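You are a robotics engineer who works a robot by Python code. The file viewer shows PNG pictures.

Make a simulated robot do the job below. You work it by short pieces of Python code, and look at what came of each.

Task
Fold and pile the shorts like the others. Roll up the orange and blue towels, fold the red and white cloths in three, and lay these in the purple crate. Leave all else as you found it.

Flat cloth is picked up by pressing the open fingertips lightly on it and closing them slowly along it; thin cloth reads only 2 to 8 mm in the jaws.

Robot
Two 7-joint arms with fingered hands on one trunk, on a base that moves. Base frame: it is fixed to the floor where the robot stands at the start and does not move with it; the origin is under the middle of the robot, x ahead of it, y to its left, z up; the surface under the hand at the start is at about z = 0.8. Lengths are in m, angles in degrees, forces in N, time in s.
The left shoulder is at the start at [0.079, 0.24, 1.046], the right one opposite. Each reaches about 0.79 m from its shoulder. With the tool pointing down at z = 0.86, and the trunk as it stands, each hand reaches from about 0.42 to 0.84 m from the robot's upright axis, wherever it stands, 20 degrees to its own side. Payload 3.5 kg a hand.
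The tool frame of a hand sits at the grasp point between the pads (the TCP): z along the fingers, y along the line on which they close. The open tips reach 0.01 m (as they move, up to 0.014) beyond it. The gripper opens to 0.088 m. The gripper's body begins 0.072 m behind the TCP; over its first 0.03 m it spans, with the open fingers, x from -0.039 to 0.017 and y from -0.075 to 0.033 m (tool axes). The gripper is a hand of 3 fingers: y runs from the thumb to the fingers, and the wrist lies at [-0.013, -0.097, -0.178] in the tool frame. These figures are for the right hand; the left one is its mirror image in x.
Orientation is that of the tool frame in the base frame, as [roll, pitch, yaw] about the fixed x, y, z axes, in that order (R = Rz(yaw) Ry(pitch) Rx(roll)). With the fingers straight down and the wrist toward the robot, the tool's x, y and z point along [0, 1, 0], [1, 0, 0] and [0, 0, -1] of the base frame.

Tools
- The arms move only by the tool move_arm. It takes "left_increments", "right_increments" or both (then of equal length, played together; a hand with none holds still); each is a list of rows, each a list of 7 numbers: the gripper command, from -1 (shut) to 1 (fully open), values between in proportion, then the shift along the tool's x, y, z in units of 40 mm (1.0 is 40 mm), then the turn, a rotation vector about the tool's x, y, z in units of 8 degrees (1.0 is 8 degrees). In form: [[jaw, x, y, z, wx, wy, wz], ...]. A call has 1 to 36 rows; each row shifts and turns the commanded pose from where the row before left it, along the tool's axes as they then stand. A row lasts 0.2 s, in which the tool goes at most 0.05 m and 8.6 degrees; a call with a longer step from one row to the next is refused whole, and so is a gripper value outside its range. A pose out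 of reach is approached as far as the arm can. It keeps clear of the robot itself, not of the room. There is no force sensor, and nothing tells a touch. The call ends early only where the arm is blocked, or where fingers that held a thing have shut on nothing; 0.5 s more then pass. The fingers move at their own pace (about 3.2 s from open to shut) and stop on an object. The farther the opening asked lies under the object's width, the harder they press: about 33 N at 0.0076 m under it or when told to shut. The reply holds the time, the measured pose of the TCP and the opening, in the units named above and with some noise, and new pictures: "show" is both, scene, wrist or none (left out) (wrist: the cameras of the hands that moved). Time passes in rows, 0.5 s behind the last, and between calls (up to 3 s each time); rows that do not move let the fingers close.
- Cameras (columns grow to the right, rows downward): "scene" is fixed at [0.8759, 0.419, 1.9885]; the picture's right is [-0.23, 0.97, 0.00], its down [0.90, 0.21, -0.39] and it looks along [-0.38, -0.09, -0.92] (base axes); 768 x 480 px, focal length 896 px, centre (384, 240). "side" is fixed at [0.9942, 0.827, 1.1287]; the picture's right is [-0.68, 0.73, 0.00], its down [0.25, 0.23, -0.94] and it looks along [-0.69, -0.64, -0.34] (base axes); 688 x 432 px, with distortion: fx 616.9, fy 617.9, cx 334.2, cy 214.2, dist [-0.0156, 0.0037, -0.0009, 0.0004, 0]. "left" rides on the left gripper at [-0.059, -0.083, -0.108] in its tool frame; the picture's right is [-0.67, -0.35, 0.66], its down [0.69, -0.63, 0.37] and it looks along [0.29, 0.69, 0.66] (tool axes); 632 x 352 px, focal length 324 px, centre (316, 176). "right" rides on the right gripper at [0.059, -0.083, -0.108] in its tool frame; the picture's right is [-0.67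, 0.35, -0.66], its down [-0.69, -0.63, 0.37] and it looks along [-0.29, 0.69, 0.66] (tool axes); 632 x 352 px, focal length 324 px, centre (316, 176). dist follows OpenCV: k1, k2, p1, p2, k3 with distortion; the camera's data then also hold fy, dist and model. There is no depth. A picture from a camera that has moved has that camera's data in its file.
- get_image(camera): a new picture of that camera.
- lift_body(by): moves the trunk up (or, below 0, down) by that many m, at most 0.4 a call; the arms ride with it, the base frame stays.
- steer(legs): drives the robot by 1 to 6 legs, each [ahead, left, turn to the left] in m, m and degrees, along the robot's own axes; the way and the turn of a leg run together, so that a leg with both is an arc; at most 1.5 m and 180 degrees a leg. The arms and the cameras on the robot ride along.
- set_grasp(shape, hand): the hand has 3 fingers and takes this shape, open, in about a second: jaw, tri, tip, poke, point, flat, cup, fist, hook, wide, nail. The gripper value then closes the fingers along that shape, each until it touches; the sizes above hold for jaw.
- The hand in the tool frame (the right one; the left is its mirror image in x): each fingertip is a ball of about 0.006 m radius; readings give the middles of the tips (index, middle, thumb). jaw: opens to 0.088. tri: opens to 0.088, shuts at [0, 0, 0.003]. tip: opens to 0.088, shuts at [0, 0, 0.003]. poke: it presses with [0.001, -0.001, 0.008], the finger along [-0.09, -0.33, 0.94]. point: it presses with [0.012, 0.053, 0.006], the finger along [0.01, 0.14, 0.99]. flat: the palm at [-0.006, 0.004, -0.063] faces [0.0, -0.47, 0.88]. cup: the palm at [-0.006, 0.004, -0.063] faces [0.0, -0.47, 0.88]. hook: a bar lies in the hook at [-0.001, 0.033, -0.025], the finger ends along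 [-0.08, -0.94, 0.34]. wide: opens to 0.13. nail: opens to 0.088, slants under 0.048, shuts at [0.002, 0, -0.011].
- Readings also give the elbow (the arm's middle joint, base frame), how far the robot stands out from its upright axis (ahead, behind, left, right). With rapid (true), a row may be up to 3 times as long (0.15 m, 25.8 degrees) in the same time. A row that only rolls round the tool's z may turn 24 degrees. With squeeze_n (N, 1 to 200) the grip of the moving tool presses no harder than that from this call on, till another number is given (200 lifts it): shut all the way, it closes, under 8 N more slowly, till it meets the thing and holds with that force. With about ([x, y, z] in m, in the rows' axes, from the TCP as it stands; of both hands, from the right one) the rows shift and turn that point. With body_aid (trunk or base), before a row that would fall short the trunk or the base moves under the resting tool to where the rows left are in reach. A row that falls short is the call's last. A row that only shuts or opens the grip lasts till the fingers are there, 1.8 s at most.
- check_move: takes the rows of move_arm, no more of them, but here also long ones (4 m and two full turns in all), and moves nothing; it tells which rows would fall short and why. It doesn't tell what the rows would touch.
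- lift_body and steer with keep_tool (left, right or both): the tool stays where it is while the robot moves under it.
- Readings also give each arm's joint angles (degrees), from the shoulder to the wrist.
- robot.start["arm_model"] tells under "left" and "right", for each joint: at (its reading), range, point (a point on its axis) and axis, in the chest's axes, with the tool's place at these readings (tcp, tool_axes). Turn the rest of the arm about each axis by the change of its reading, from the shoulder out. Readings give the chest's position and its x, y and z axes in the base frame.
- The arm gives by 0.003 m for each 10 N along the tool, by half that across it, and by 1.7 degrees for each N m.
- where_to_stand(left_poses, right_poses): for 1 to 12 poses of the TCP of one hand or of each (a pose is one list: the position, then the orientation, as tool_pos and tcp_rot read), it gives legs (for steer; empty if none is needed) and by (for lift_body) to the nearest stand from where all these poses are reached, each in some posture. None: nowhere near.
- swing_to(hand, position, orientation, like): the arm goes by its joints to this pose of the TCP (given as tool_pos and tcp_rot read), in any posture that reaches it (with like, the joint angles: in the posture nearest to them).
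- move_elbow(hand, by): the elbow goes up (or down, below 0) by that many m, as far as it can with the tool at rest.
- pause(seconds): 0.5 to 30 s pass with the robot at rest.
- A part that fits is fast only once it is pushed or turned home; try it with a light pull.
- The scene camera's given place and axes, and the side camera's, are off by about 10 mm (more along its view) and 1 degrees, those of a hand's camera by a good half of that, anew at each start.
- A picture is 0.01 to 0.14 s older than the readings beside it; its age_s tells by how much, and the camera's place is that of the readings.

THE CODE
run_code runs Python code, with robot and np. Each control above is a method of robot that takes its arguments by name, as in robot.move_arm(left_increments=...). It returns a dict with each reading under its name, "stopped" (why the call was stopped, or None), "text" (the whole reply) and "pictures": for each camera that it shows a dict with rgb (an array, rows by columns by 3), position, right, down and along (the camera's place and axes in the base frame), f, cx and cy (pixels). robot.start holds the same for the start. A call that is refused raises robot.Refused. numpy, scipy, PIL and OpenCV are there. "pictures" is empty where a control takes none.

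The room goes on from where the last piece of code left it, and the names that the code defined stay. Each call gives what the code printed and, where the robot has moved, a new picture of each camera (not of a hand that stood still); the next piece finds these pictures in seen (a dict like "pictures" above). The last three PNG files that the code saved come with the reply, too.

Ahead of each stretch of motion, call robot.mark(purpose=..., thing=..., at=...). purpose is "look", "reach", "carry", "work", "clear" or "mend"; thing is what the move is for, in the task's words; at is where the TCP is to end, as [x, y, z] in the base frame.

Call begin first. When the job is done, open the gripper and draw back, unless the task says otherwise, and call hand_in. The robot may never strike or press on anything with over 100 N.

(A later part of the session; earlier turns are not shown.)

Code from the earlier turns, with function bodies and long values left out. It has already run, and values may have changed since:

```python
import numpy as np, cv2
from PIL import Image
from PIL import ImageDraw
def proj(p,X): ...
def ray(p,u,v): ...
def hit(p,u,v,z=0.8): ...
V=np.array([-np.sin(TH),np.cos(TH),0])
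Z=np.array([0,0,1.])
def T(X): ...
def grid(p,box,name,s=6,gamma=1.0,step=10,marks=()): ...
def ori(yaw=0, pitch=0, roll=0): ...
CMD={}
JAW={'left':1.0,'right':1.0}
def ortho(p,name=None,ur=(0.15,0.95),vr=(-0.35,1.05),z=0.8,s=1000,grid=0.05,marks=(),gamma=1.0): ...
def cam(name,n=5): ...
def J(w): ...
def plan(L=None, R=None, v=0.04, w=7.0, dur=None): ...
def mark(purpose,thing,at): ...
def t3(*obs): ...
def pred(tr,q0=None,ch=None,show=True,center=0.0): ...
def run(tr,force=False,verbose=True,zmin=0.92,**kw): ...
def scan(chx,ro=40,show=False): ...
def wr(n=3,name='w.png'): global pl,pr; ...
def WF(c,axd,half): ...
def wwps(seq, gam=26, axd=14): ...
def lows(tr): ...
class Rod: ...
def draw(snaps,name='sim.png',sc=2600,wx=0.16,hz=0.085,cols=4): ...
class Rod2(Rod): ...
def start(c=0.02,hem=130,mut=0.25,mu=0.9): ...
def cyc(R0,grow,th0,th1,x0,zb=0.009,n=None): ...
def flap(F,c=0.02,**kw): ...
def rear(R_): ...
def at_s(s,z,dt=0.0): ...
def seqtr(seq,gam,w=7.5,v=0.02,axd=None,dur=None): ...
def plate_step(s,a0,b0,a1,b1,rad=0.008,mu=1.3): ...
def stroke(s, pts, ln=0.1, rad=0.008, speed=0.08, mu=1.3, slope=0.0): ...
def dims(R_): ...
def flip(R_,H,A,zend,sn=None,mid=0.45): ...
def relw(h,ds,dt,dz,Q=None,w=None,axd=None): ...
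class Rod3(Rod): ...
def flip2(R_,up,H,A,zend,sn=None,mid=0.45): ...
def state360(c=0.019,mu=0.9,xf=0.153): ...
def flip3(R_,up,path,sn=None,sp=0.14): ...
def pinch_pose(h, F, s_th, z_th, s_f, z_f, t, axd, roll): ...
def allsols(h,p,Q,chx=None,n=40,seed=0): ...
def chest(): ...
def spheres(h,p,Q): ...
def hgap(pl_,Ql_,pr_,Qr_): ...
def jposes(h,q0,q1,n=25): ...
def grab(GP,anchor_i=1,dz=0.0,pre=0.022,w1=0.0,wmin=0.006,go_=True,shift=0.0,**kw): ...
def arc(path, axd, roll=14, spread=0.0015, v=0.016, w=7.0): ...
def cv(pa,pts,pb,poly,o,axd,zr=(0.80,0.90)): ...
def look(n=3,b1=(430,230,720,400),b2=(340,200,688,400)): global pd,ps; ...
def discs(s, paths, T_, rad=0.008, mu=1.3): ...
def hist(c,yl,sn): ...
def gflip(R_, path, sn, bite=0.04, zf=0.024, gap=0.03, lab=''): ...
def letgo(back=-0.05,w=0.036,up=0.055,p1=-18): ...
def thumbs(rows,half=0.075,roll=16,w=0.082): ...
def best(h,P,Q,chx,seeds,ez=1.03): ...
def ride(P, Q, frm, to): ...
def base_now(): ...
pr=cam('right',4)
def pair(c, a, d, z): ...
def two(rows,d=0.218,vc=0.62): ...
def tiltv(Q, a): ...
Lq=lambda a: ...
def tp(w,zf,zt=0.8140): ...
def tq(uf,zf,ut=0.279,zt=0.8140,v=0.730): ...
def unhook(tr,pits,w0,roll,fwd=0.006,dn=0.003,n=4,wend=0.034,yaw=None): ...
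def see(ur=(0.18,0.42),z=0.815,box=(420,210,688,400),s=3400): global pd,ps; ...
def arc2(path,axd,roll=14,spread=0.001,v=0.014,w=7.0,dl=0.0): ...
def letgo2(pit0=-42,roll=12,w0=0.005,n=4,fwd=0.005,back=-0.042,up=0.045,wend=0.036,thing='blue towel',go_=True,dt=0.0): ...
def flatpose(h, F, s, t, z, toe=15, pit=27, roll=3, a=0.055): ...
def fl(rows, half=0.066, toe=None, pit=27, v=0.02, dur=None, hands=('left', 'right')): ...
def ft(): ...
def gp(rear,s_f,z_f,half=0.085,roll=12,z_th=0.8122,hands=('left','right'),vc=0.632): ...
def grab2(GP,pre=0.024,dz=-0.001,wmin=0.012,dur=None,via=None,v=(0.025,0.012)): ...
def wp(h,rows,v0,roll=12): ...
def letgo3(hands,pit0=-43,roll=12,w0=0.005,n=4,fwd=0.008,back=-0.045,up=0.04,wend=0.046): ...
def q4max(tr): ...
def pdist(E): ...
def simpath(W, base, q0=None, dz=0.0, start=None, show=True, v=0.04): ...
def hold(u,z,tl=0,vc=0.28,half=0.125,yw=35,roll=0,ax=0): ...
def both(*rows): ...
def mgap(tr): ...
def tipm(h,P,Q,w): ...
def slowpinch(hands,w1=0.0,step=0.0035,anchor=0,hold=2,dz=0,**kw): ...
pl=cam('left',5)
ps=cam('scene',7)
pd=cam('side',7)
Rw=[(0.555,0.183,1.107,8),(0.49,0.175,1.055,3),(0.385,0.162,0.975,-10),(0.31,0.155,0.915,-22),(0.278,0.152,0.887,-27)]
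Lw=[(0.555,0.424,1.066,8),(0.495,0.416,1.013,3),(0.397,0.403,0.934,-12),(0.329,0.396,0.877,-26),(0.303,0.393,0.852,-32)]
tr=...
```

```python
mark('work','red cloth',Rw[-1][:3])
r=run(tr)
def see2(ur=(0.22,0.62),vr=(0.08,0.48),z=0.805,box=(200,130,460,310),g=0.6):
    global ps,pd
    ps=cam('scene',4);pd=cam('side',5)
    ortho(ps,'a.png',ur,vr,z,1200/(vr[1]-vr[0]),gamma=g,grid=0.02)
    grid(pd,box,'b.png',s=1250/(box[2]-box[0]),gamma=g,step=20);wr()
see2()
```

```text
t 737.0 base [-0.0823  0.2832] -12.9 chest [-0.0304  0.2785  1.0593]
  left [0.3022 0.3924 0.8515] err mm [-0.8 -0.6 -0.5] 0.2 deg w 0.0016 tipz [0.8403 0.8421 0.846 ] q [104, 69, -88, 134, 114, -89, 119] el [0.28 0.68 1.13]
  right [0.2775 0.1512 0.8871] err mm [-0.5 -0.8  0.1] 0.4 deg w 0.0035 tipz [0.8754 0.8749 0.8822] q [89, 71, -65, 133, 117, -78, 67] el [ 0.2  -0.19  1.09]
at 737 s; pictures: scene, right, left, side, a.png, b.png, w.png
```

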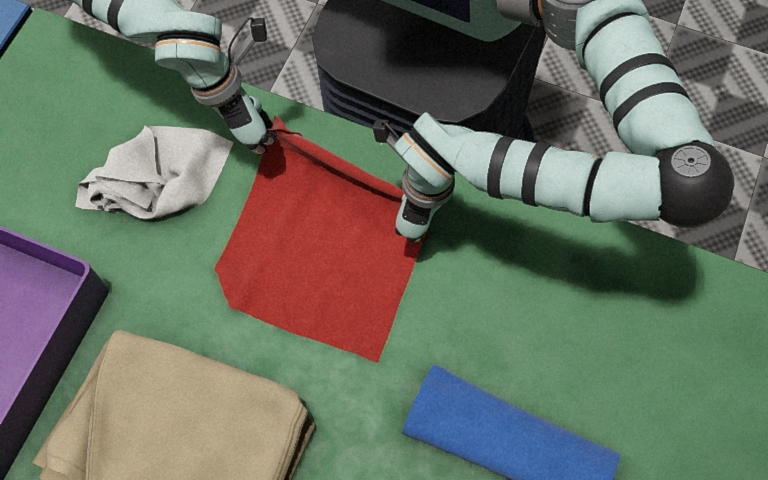

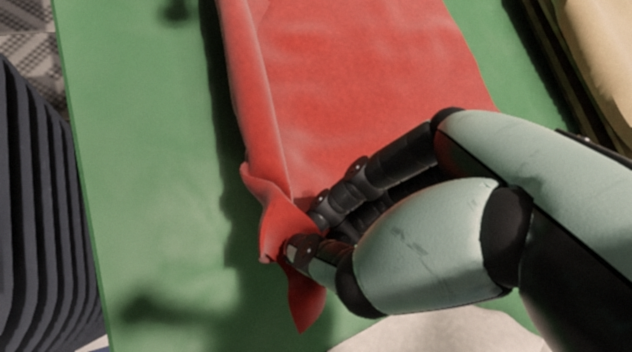

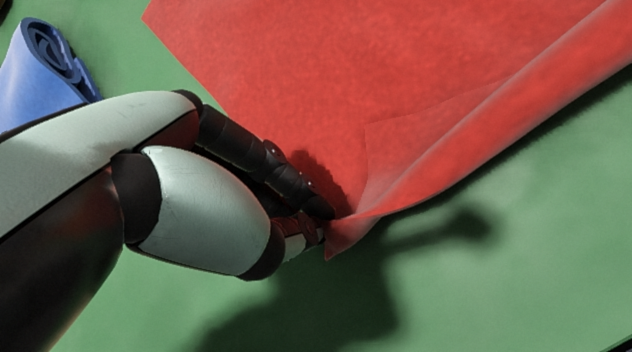

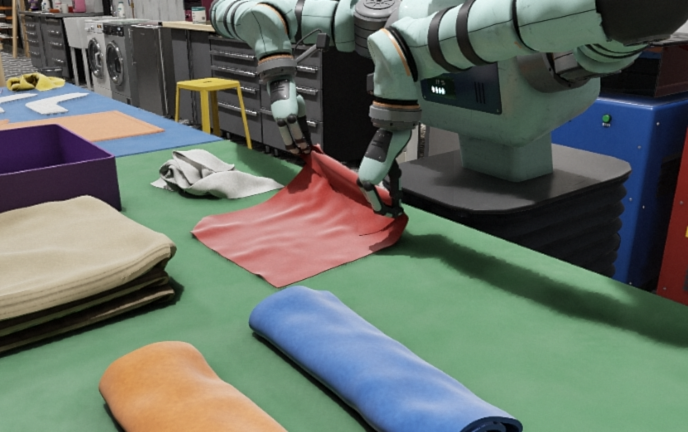

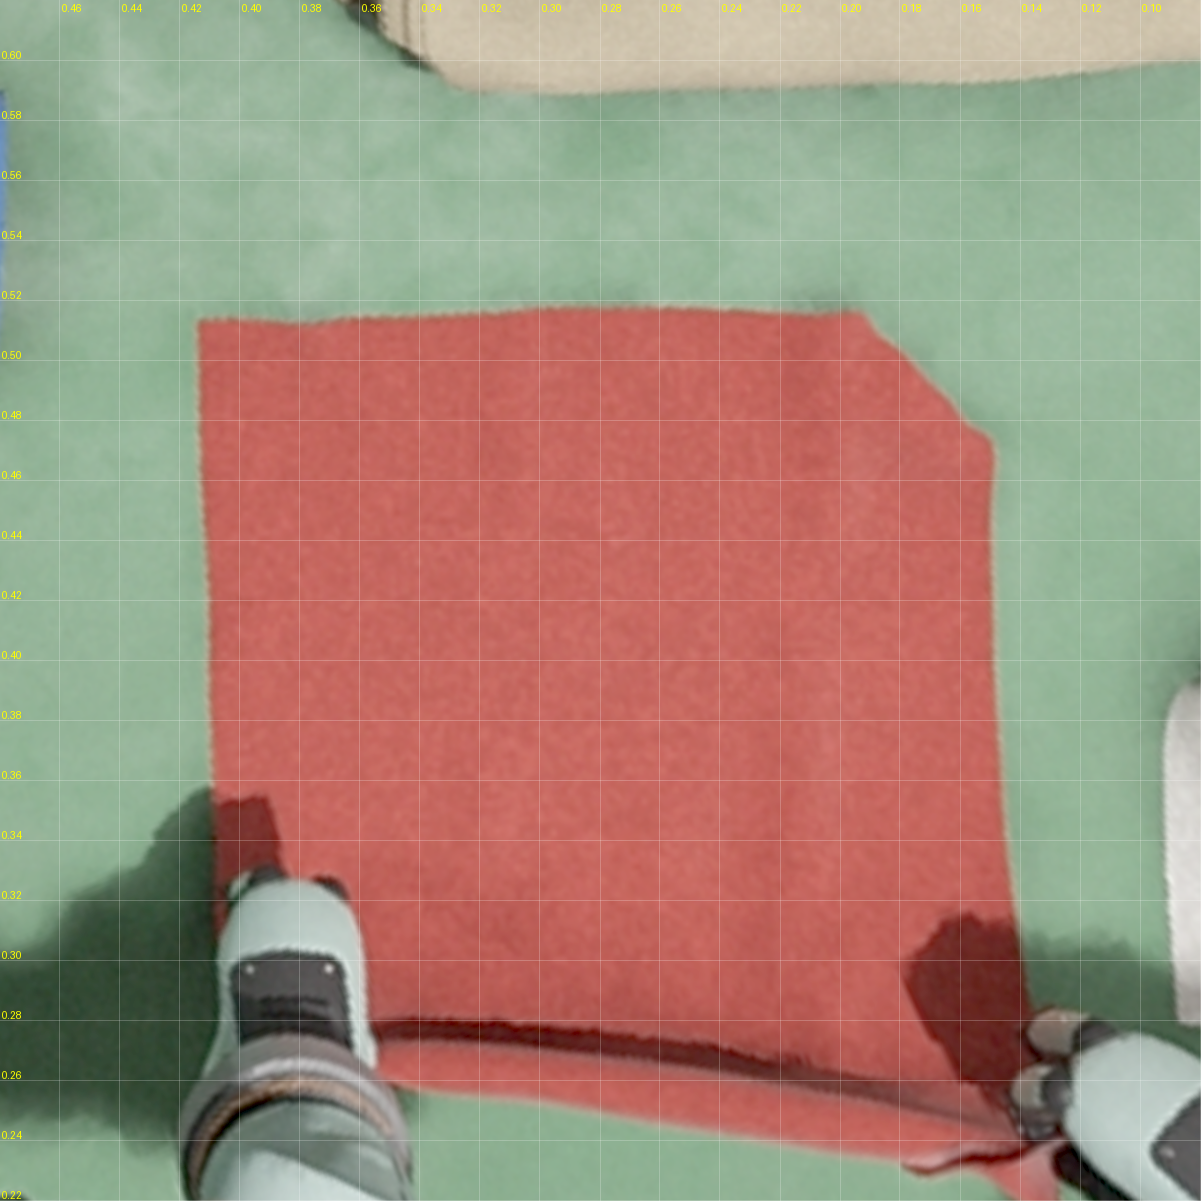

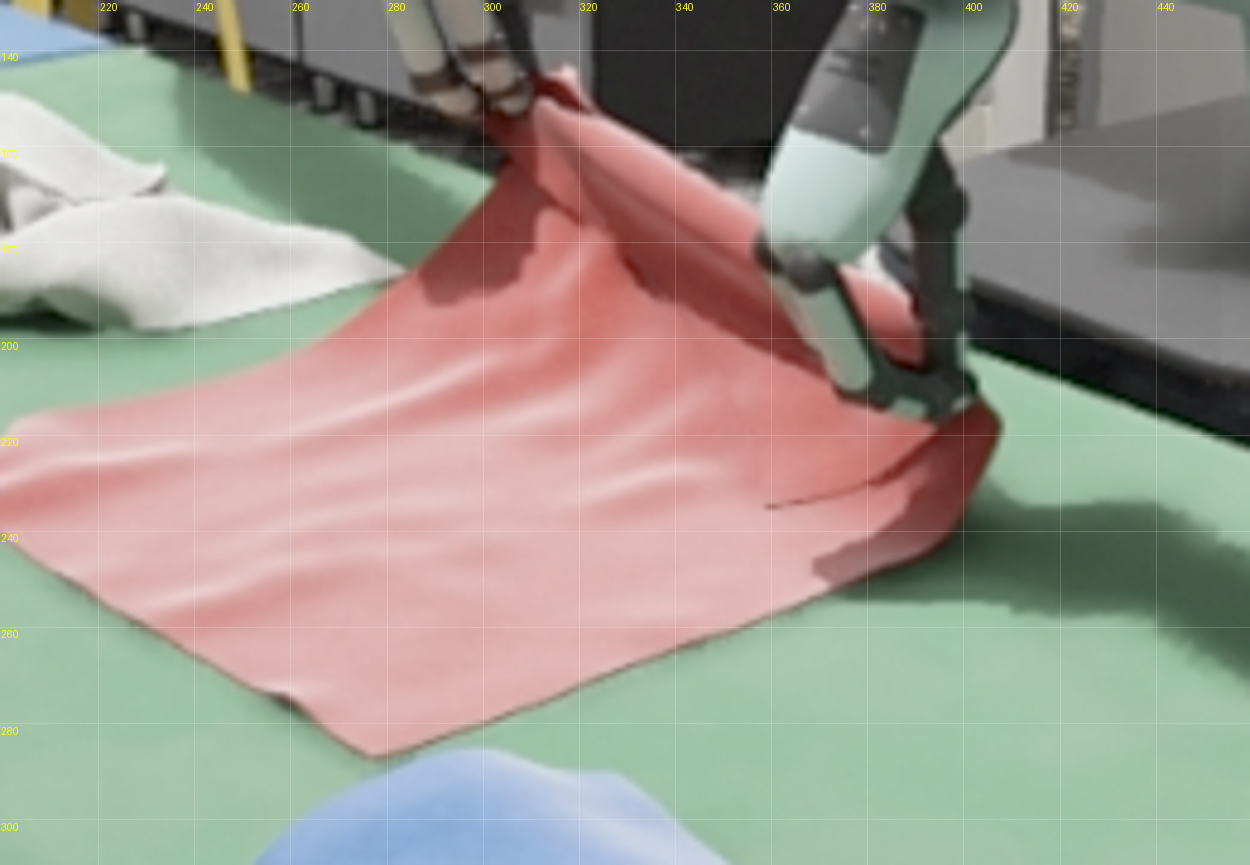

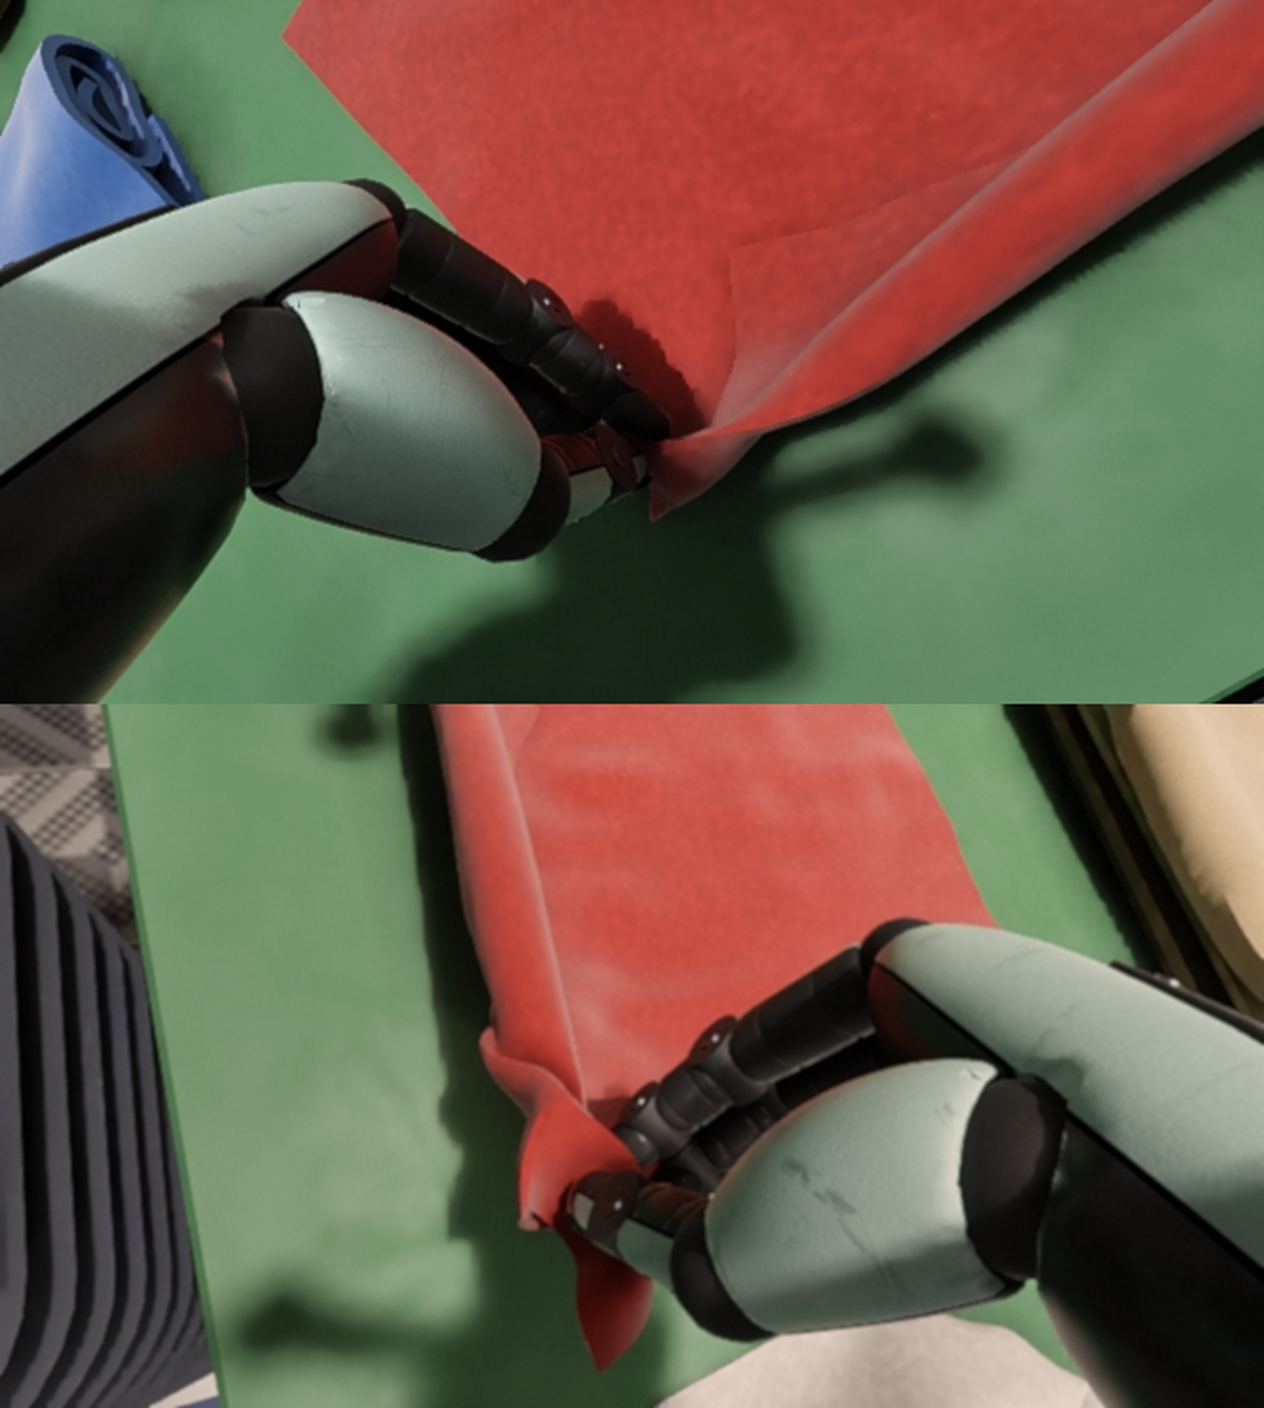

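```python
def chain(rowsuz,L=0.295,N=24,kd=0.0,c=0.012,mu=0.3,dt=0.002,tail=0.6,pre=None):
    # 2D hanging sheet, top driven through rowsuz (one per 0.2 s), smoothed
    ts=np.arange(len(rowsuz))*0.2;P=np.array(rowsuz);tt=np.arange(0,ts[-1]+tail,dt)
    top=np.stack([np.interp(tt,ts,P[:,k]) for k in (0,1)],1)
    from scipy.ndimage import gaussian_filter1d as gf
    top=gf(top,0.06/dt,axis=0,mode='nearest')
    l=L/N;x=np.stack([np.full(N+1,top[0,0]),top[0,1]-l*np.arange(N+1)],1) if pre is None else pre.copy();v=np.zeros_like(x);out=[]
    for k in range(len(tt)):
        t=np.gradient(x,axis=0);t/=np.linalg.norm(t,axis=1)[:,None];n=np.stack([-t[:,1],t[:,0]],1);vn=(v*n).sum(1)[:,None]
        v+=dt*(np.array([0,-9.81])-kd*vn*np.abs(vn)*n-0.5*v);xo=x.copy();x=x+dt*v;x[0]=top[k];pen=np.zeros(N+1)
        for it in range(25):
            for par in (0,1):
                i=np.arange(par,N,2);d=x[i+1]-x[i];m=np.linalg.norm(d,axis=1)[:,None];e=d*(1-l/m);wa=np.where(i==0,0,0.5)[:,None];x[i]+=wa*e;x[i+1]-=(1-wa)*e
            p=np.maximum(0.803-x[:,1],0);pen+=p;x[:,1]+=p
        s=x[:,0]-xo[:,0];x[:,0]-=np.sign(s)*np.minimum(np.abs(s),mu*pen);v=(x-xo)/dt
        if k%25==0: out.append(x.copy())
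    return np.array(out)
def showchain(outs,name='a.png'):
    I=Image.new('RGB',(1200,400*len(outs)),'white');D=ImageDraw.Draw(I)
    for j,o in enumerate(outs):
        f=lambda p:((p[0]-0.15)*2000*0.5+50,400*j+390-(p[1]-0.8)*1000)
        for i,x in enumerate(o):
            D.line([f(p) for p in x],fill=(int(255*i/len(o)),0,255-int(255*i/len(o))))
        for u in (0.3,0.4,0.5,0.6): D.text((f((u,0.8))[0],400*j+390),str(u),fill=(0,0,0))
    I.crop((0,0,650,I.size[1])).save(name)
rows=[(0.36,1.125),(0.36,1.125),(0.405,1.125),(0.453,1.125),(0.47,1.122),(0.432,1.095),(0.395,1.062),(0.365,1.025),(0.335,0.985),(0.305,0.945),(0.285,0.91),(0.275,0.887)]
outs=[chain(rows,kd=k) for k in (0,2.9)];showchain(outs)
for o in outs:
    k=np.argmax(o[:,-1,1]<0.806);d=o[k,-1]-o[k,-4];print('touch t',k*0.05,'tip',o[k,-1].round(3),'top',o[k,0].round(3),'angle',np.degrees(np.arctan2(d[0],-d[1])).round(),'max u',o[:,:,0].max().round(3),'end',o[-1,-1].round(3))
```

```text
touch t 1.1 tip [0.492 0.805] top [0.414 1.078] angle 51.0 max u 0.544 end [0.378 0.803]
touch t 1.05 tip [0.508 0.805] top [0.423 1.087] angle 23.0 max u 0.528 end [0.421 0.803]
at 737 s; pictures: a.png
```

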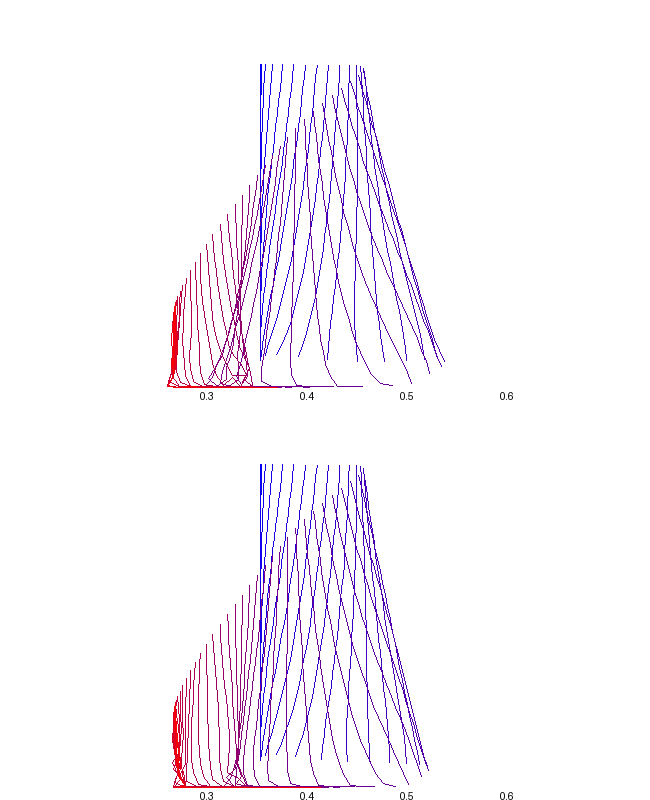

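```python
print('A');A_=t3((pl,365,123),(pd,358,234.5))
print('BL');t3((pl,141,19),(pd,277,287),(ps,379,361))
def onv(p,x,y,v):
    d=ray(p,x,y);o=p['position'];t=(v-o@V)/(d@V);return T(o+d*t)
print('left edge');E=[onv(pd,x,y,0.409) for x,y in [(277,287),(340,264),(370,251),(392,244),(399,238),(405,226),(408,217)]];print(np.round(E,3));print(sum(np.linalg.norm(a-b) for a,b in zip(E,E[1:])))
print('right edge');E=[onv(pd,x,y,v) for x,y,v in [(203,216,0.149),(245,208,0.149),(265,199,0.148),(285,186,0.147),(300,170,0.147),(306,160,0.148)]];print(np.round(E,3));print(sum(np.linalg.norm(a-b) for a,b in zip(E,E[1:])))
print('B');t3((pr,302,333),(ps,276,116));
print([ (T(hit(pl,x,y,0.806)).round(3)) for x,y in [(365,123),(430,106),(510,78),(367,180)]])
```

```text
A
[0.3323 0.3495 0.8033] [[-0.0, -0.6], [0.2, 0.0]]
BL
[0.5117 0.4137 0.8029] [[-0.9, 0.7], [1.5, 0.0], [-1.6, 0.5]]
left edge
[[0.511 0.409 0.801]
 [0.414 0.409 0.802]
 [0.363 0.409 0.806]
 [0.323 0.409 0.805]
 [0.31  0.409 0.811]
 [0.299 0.409 0.826]
 [0.294 0.409 0.837]]
0.23313957119107814
right edge
[[0.472 0.149 0.808]
 [0.398 0.149 0.804]
 [0.359 0.148 0.811]
 [0.318 0.147 0.824]
 [0.287 0.147 0.846]
 [0.275 0.148 0.862]]
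0.2143756632939297
B
[0.26   0.1416 0.8945] [[-24.1, -44.3], [-12.0, -3.6]]
[array([0.331, 0.35 , 0.806]), array([0.313, 0.321, 0.806]), array([0.296, 0.288, 0.806]), array([0.308, 0.37 , 0.806])]
at 737 s; pictures: none, as the robot has not moved
```

```python
Lw=[(0.335,0.405,0.875,-20),(0.378,0.418,0.877,-8),(0.352,0.412,0.86,-8),(0.333,0.406,0.843,-8),(0.339,0.406,0.822,-5)]
Rw=[(0.345,0.165,0.903,-15),(0.42,0.179,0.888,-3),(0.392,0.173,0.884,-3),(0.368,0.168,0.872,-3),(0.386,0.167,0.825,0)]
tr=plan(L=[(w[:3],tiltv(ori(0),w[3]),None) for w in Lw],R=[(w[:3],tiltv(ori(40),w[3]),None) for w in Rw],v=[0.02,0.02,0.012,0.012,0.012])
pred(tr);print(q4max(tr),mgap(tr),lows(tr))
sep=[np.linalg.norm(a[0]-b[0]) for a,b in zip(tr['left'],tr['right'])];print(np.round(sep,3))
if max(q4max(tr).values())<141.5 and max(sep)<0.2485:
    mark('work','red cloth',Rw[-1][:3])
    r=run(tr)
    see2(ur=(0.26,0.56),vr=(0.10,0.46),box=(190,150,450,310))
```

```text
pred left q [97, 69, -92, 144, 77, -97, 139] el end [0.28 0.69 1.1 ] min z 1.10 v 0.68..0.71 err 0.0050
 pred right q [76, 61, -65, 125, 75, -70, 62] el end [ 0.22 -0.17  1.01] min z 1.01 v -0.19..-0.15 err 0.0003
{'left': np.float64(144.0), 'right': np.float64(131.8)} 0.1278015663011921 {'left': np.float64(0.8125), 'right': np.float64(0.816)}
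[0.244 0.243 0.242 0.242 0.242 0.242 0.242 0.243 0.243 0.243 0.243 0.243
 0.242 0.242 0.242 0.243 0.243 0.243 0.244]
at 737 s; pictures: none, as the robot has not moved
```

```python
Lw=[(0.335,0.405,0.875,-24),(0.378,0.418,0.877,-14),(0.352,0.412,0.86,-16),(0.333,0.406,0.843,-17),(0.339,0.406,0.822,-14)]
tr=plan(L=[(w[:3],tiltv(ori(-12,0,-8),w[3]),None) for w in Lw],R=[(w[:3],tiltv(ori(40),w[3]),None) for w in Rw],v=[0.02,0.02,0.012,0.012,0.012])
pred(tr);print(q4max(tr),mgap(tr),lows(tr))
if max(q4max(tr).values())<141.5:
    mark('work','red cloth',Rw[-1][:3])
    r=run(tr)
    see2(ur=(0.26,0.56),vr=(0.10,0.46),box=(190,150,450,310))
```

```text
pred left q [87, 79, -81, 139, 80, -72, 106] el end [0.24 0.73 1.09] min z 1.09 v 0.69..0.74 err 0.0002
 pred right q [76, 61, -65, 125, 75, -70, 62] el end [ 0.22 -0.17  1.01] min z 1.01 v -0.19..-0.15 err 0.0003
{'left': np.float64(139.4), 'right': np.float64(131.8)} 0.13107035456317126 {'left': np.float64(0.8101), 'right': np.float64(0.816)}
t 741.2 base [-0.0823  0.2832] -12.9 chest [-0.0305  0.2788  1.0593]
  left [0.3388 0.4053 0.8215] err mm [-0.2 -0.7 -0.5] 0.3 deg w 0.0016 tipz [0.8129 0.811  0.816 ] q [86, 79, -80, 140, 80, -73, 107] el [0.24 0.74 1.09]
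  right [0.3852 0.1669 0.8252] err mm [-0.8 -0.1  0.2] 0.3 deg w 0.0035 tipz [0.8155 0.8174 0.8198] q [76, 62, -65, 126, 75, -70, 62] el [ 0.22 -0.18  1.02]
at 741 s; pictures: scene, right, left, side, a.png, b.png, w.png
```

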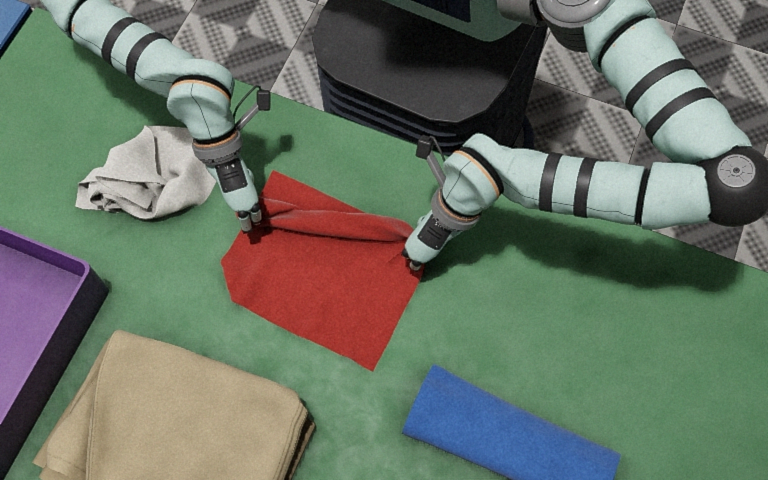

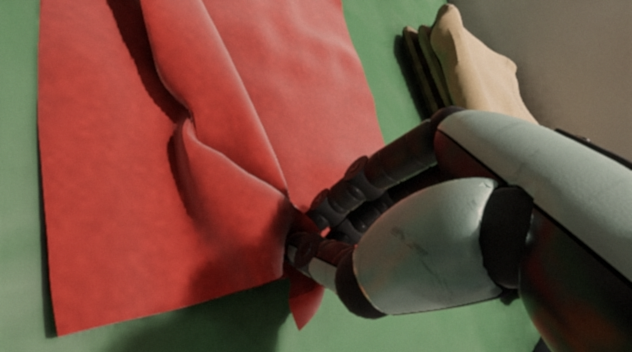

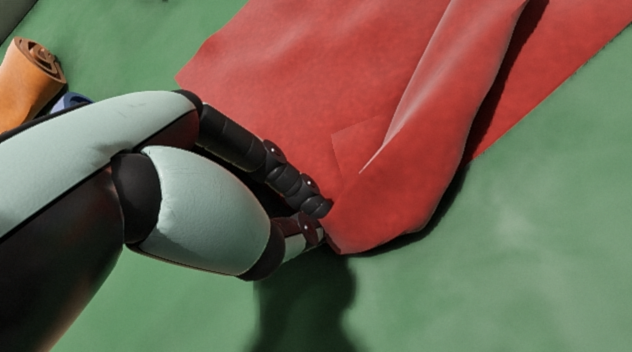

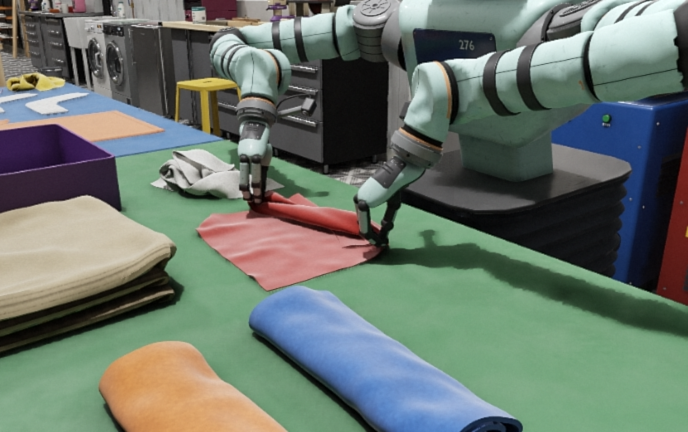

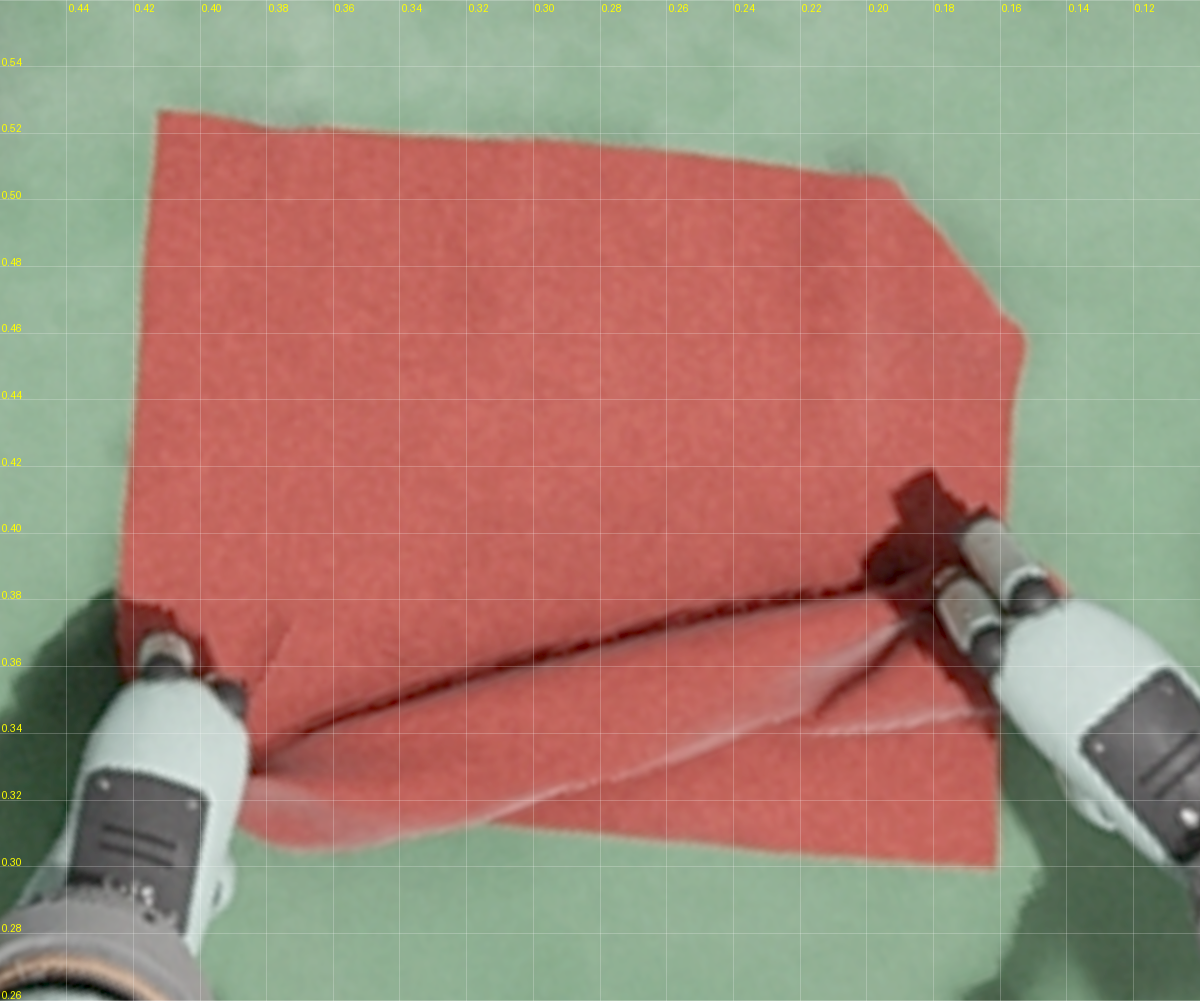

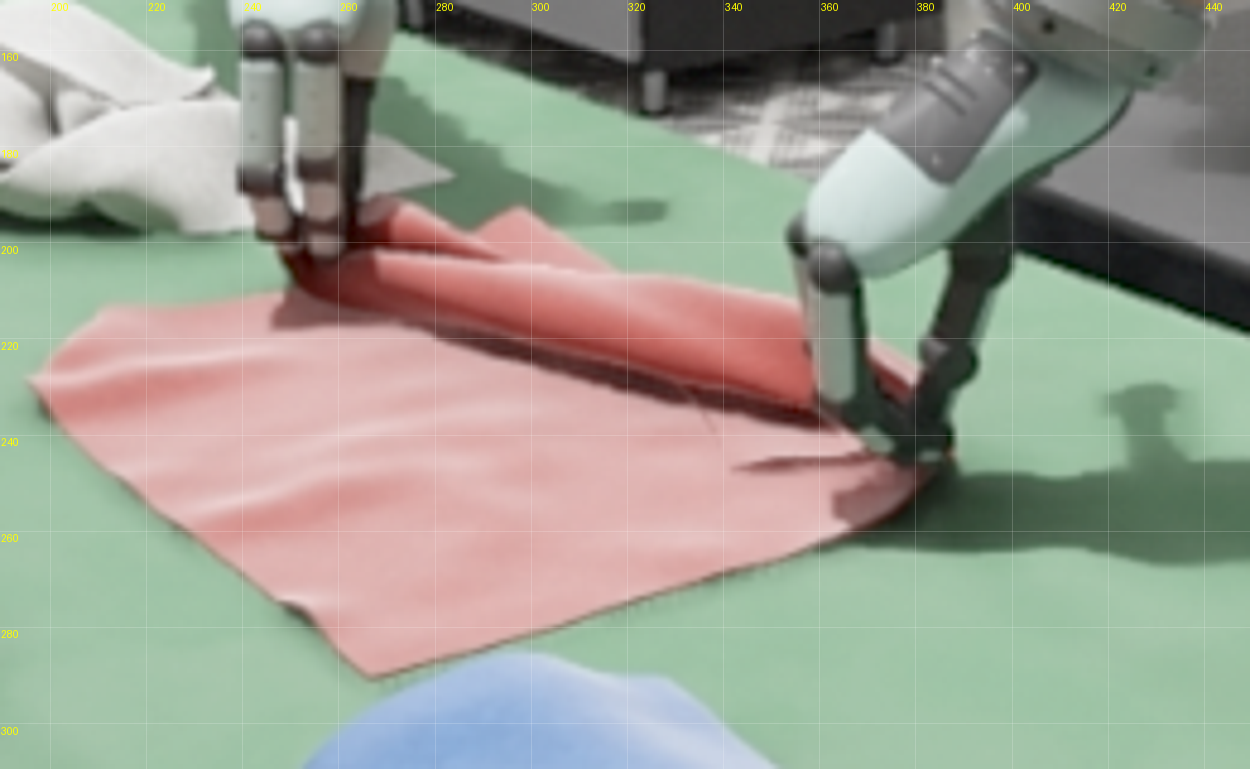

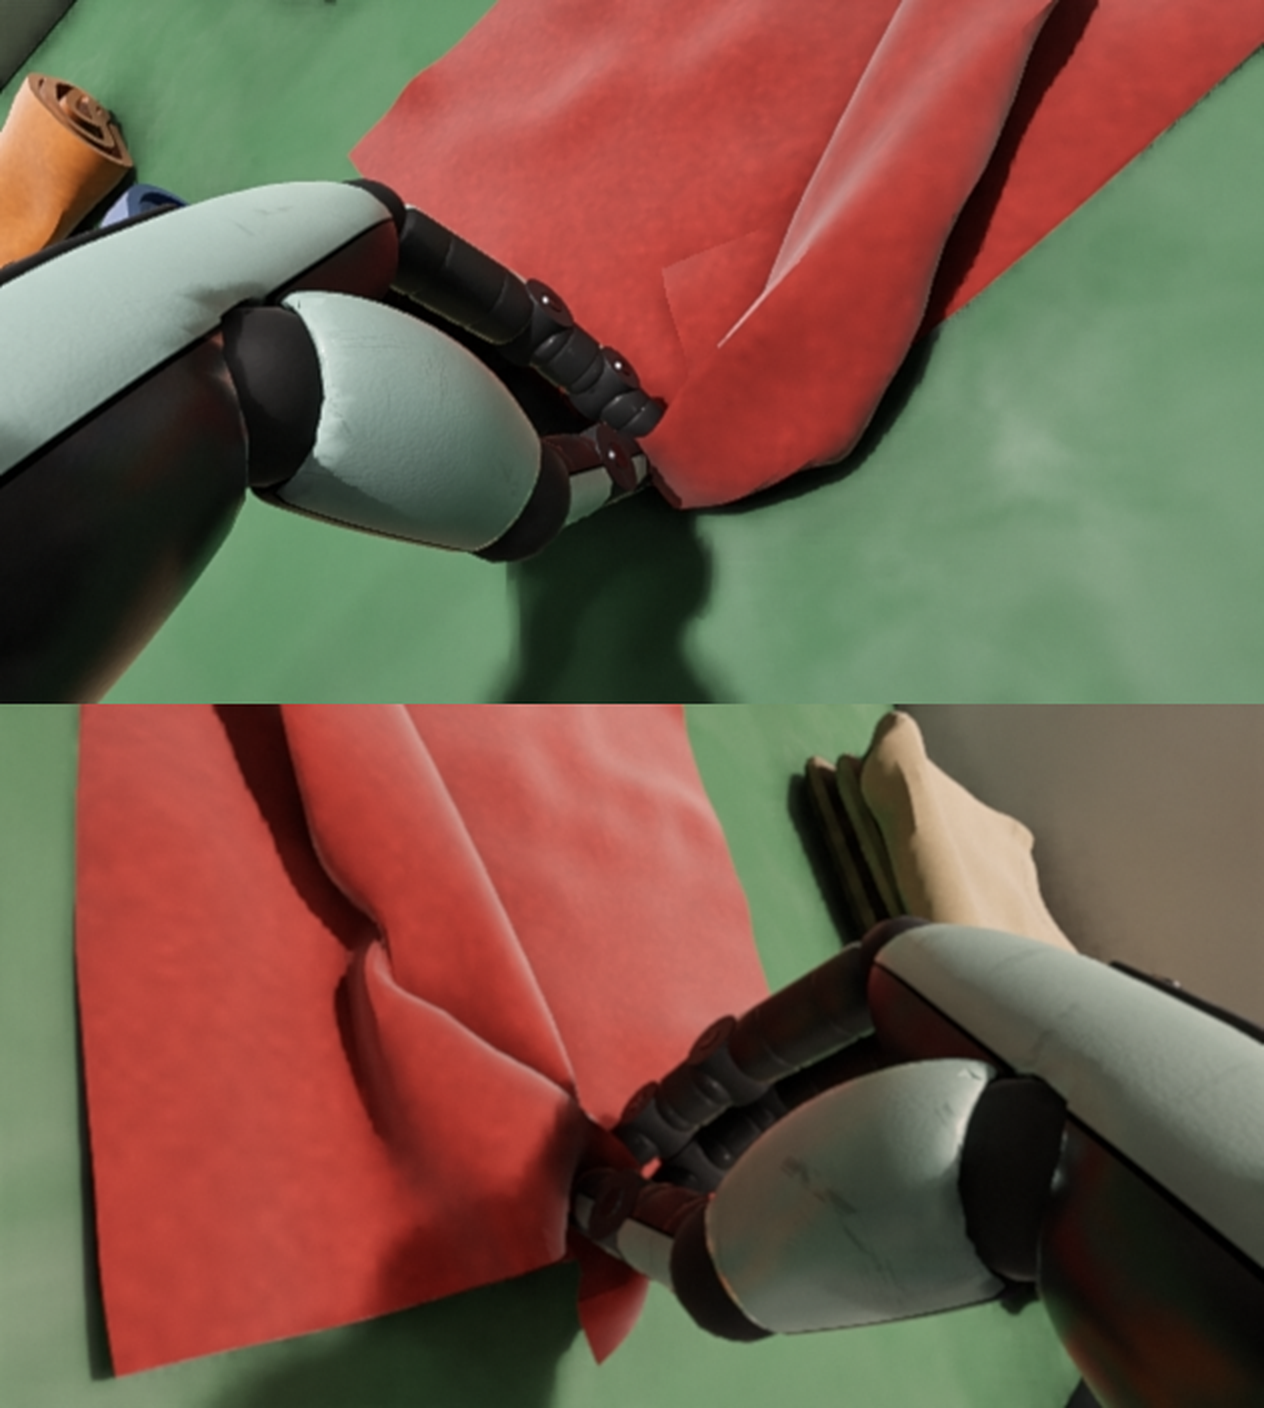

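```python
def relz(h,w,fw,up,Q=None,n=5):
    p,Q0=CMD[h];y=Q0[:,1].copy();y[2]=0;y/=np.linalg.norm(y)
    return [(p+y*fw*k/n+Z*0.002*k/n,Q0,J(0.07)) for k in range(1,n+1)]
tr={'left':relz('left',0.04,0.012,0,n=5),'right':relz('right',0.04,0.004,0,n=5)}
sv=dict(CMD),dict(JAW)
for h in tr: CMD[h]=tr[h][-1][:2];JAW[h]=tr[h][-1][2]
t2=plan(L=[((0.352,0.403,0.85),None,J(0.04)),((0.34,0.40,0.885),tiltv(ori(-12,0,-12),-12),J(0.04))],R=[((0.385,0.168,0.855),None,J(0.04)),((0.335,0.185,0.885),tiltv(ori(10,0,12),-10),J(0.04))],v=0.018)
CMD.update(sv[0]);JAW.update(sv[1])
tr={h:tr[h]+list(t2[h]) for h in tr};pred(tr);print(q4max(tr),mgap(tr))
mark('clear','red cloth',(0.335,0.185,0.885))
if max(q4max(tr).values())<142:
    r=run(tr)
    see2(ur=(0.26,0.56),vr=(0.10,0.46),box=(190,150,450,310))
```

```text
pred left q [93, 85, -76, 142, 91, -71, 104] el end [0.23 0.74 1.12] min z 1.09 v 0.73..0.74 err 0.0002
 pred right q [89, 63, -66, 135, 91, -87, 112] el end [ 0.24 -0.16  1.07] min z 1.02 v -0.18..-0.16 err 0.0002
{'left': np.float64(141.5), 'right': np.float64(134.6)} 0.11996347877204766
t 744.5 base [-0.0823  0.2832] -12.9 chest [-0.0305  0.279   1.0593]
  left [0.3396 0.3998 0.8842] err mm [-0.4 -0.2 -0.8] 0.2 deg w 0.039 tipz [0.8719 0.8674 0.8816] q [93, 84, -75, 142, 91, -72, 105] el [0.23 0.74 1.12]
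  right [0.3345 0.1842 0.885 ] err mm [-0.5 -0.8  0. ] 0.3 deg w 0.039 tipz [0.8717 0.8692 0.8807] q [90, 64, -67, 136, 92, -87, 112] el [ 0.23 -0.16  1.07]
at 744 s; pictures: scene, right, left, side, a.png, b.png, w.png
```

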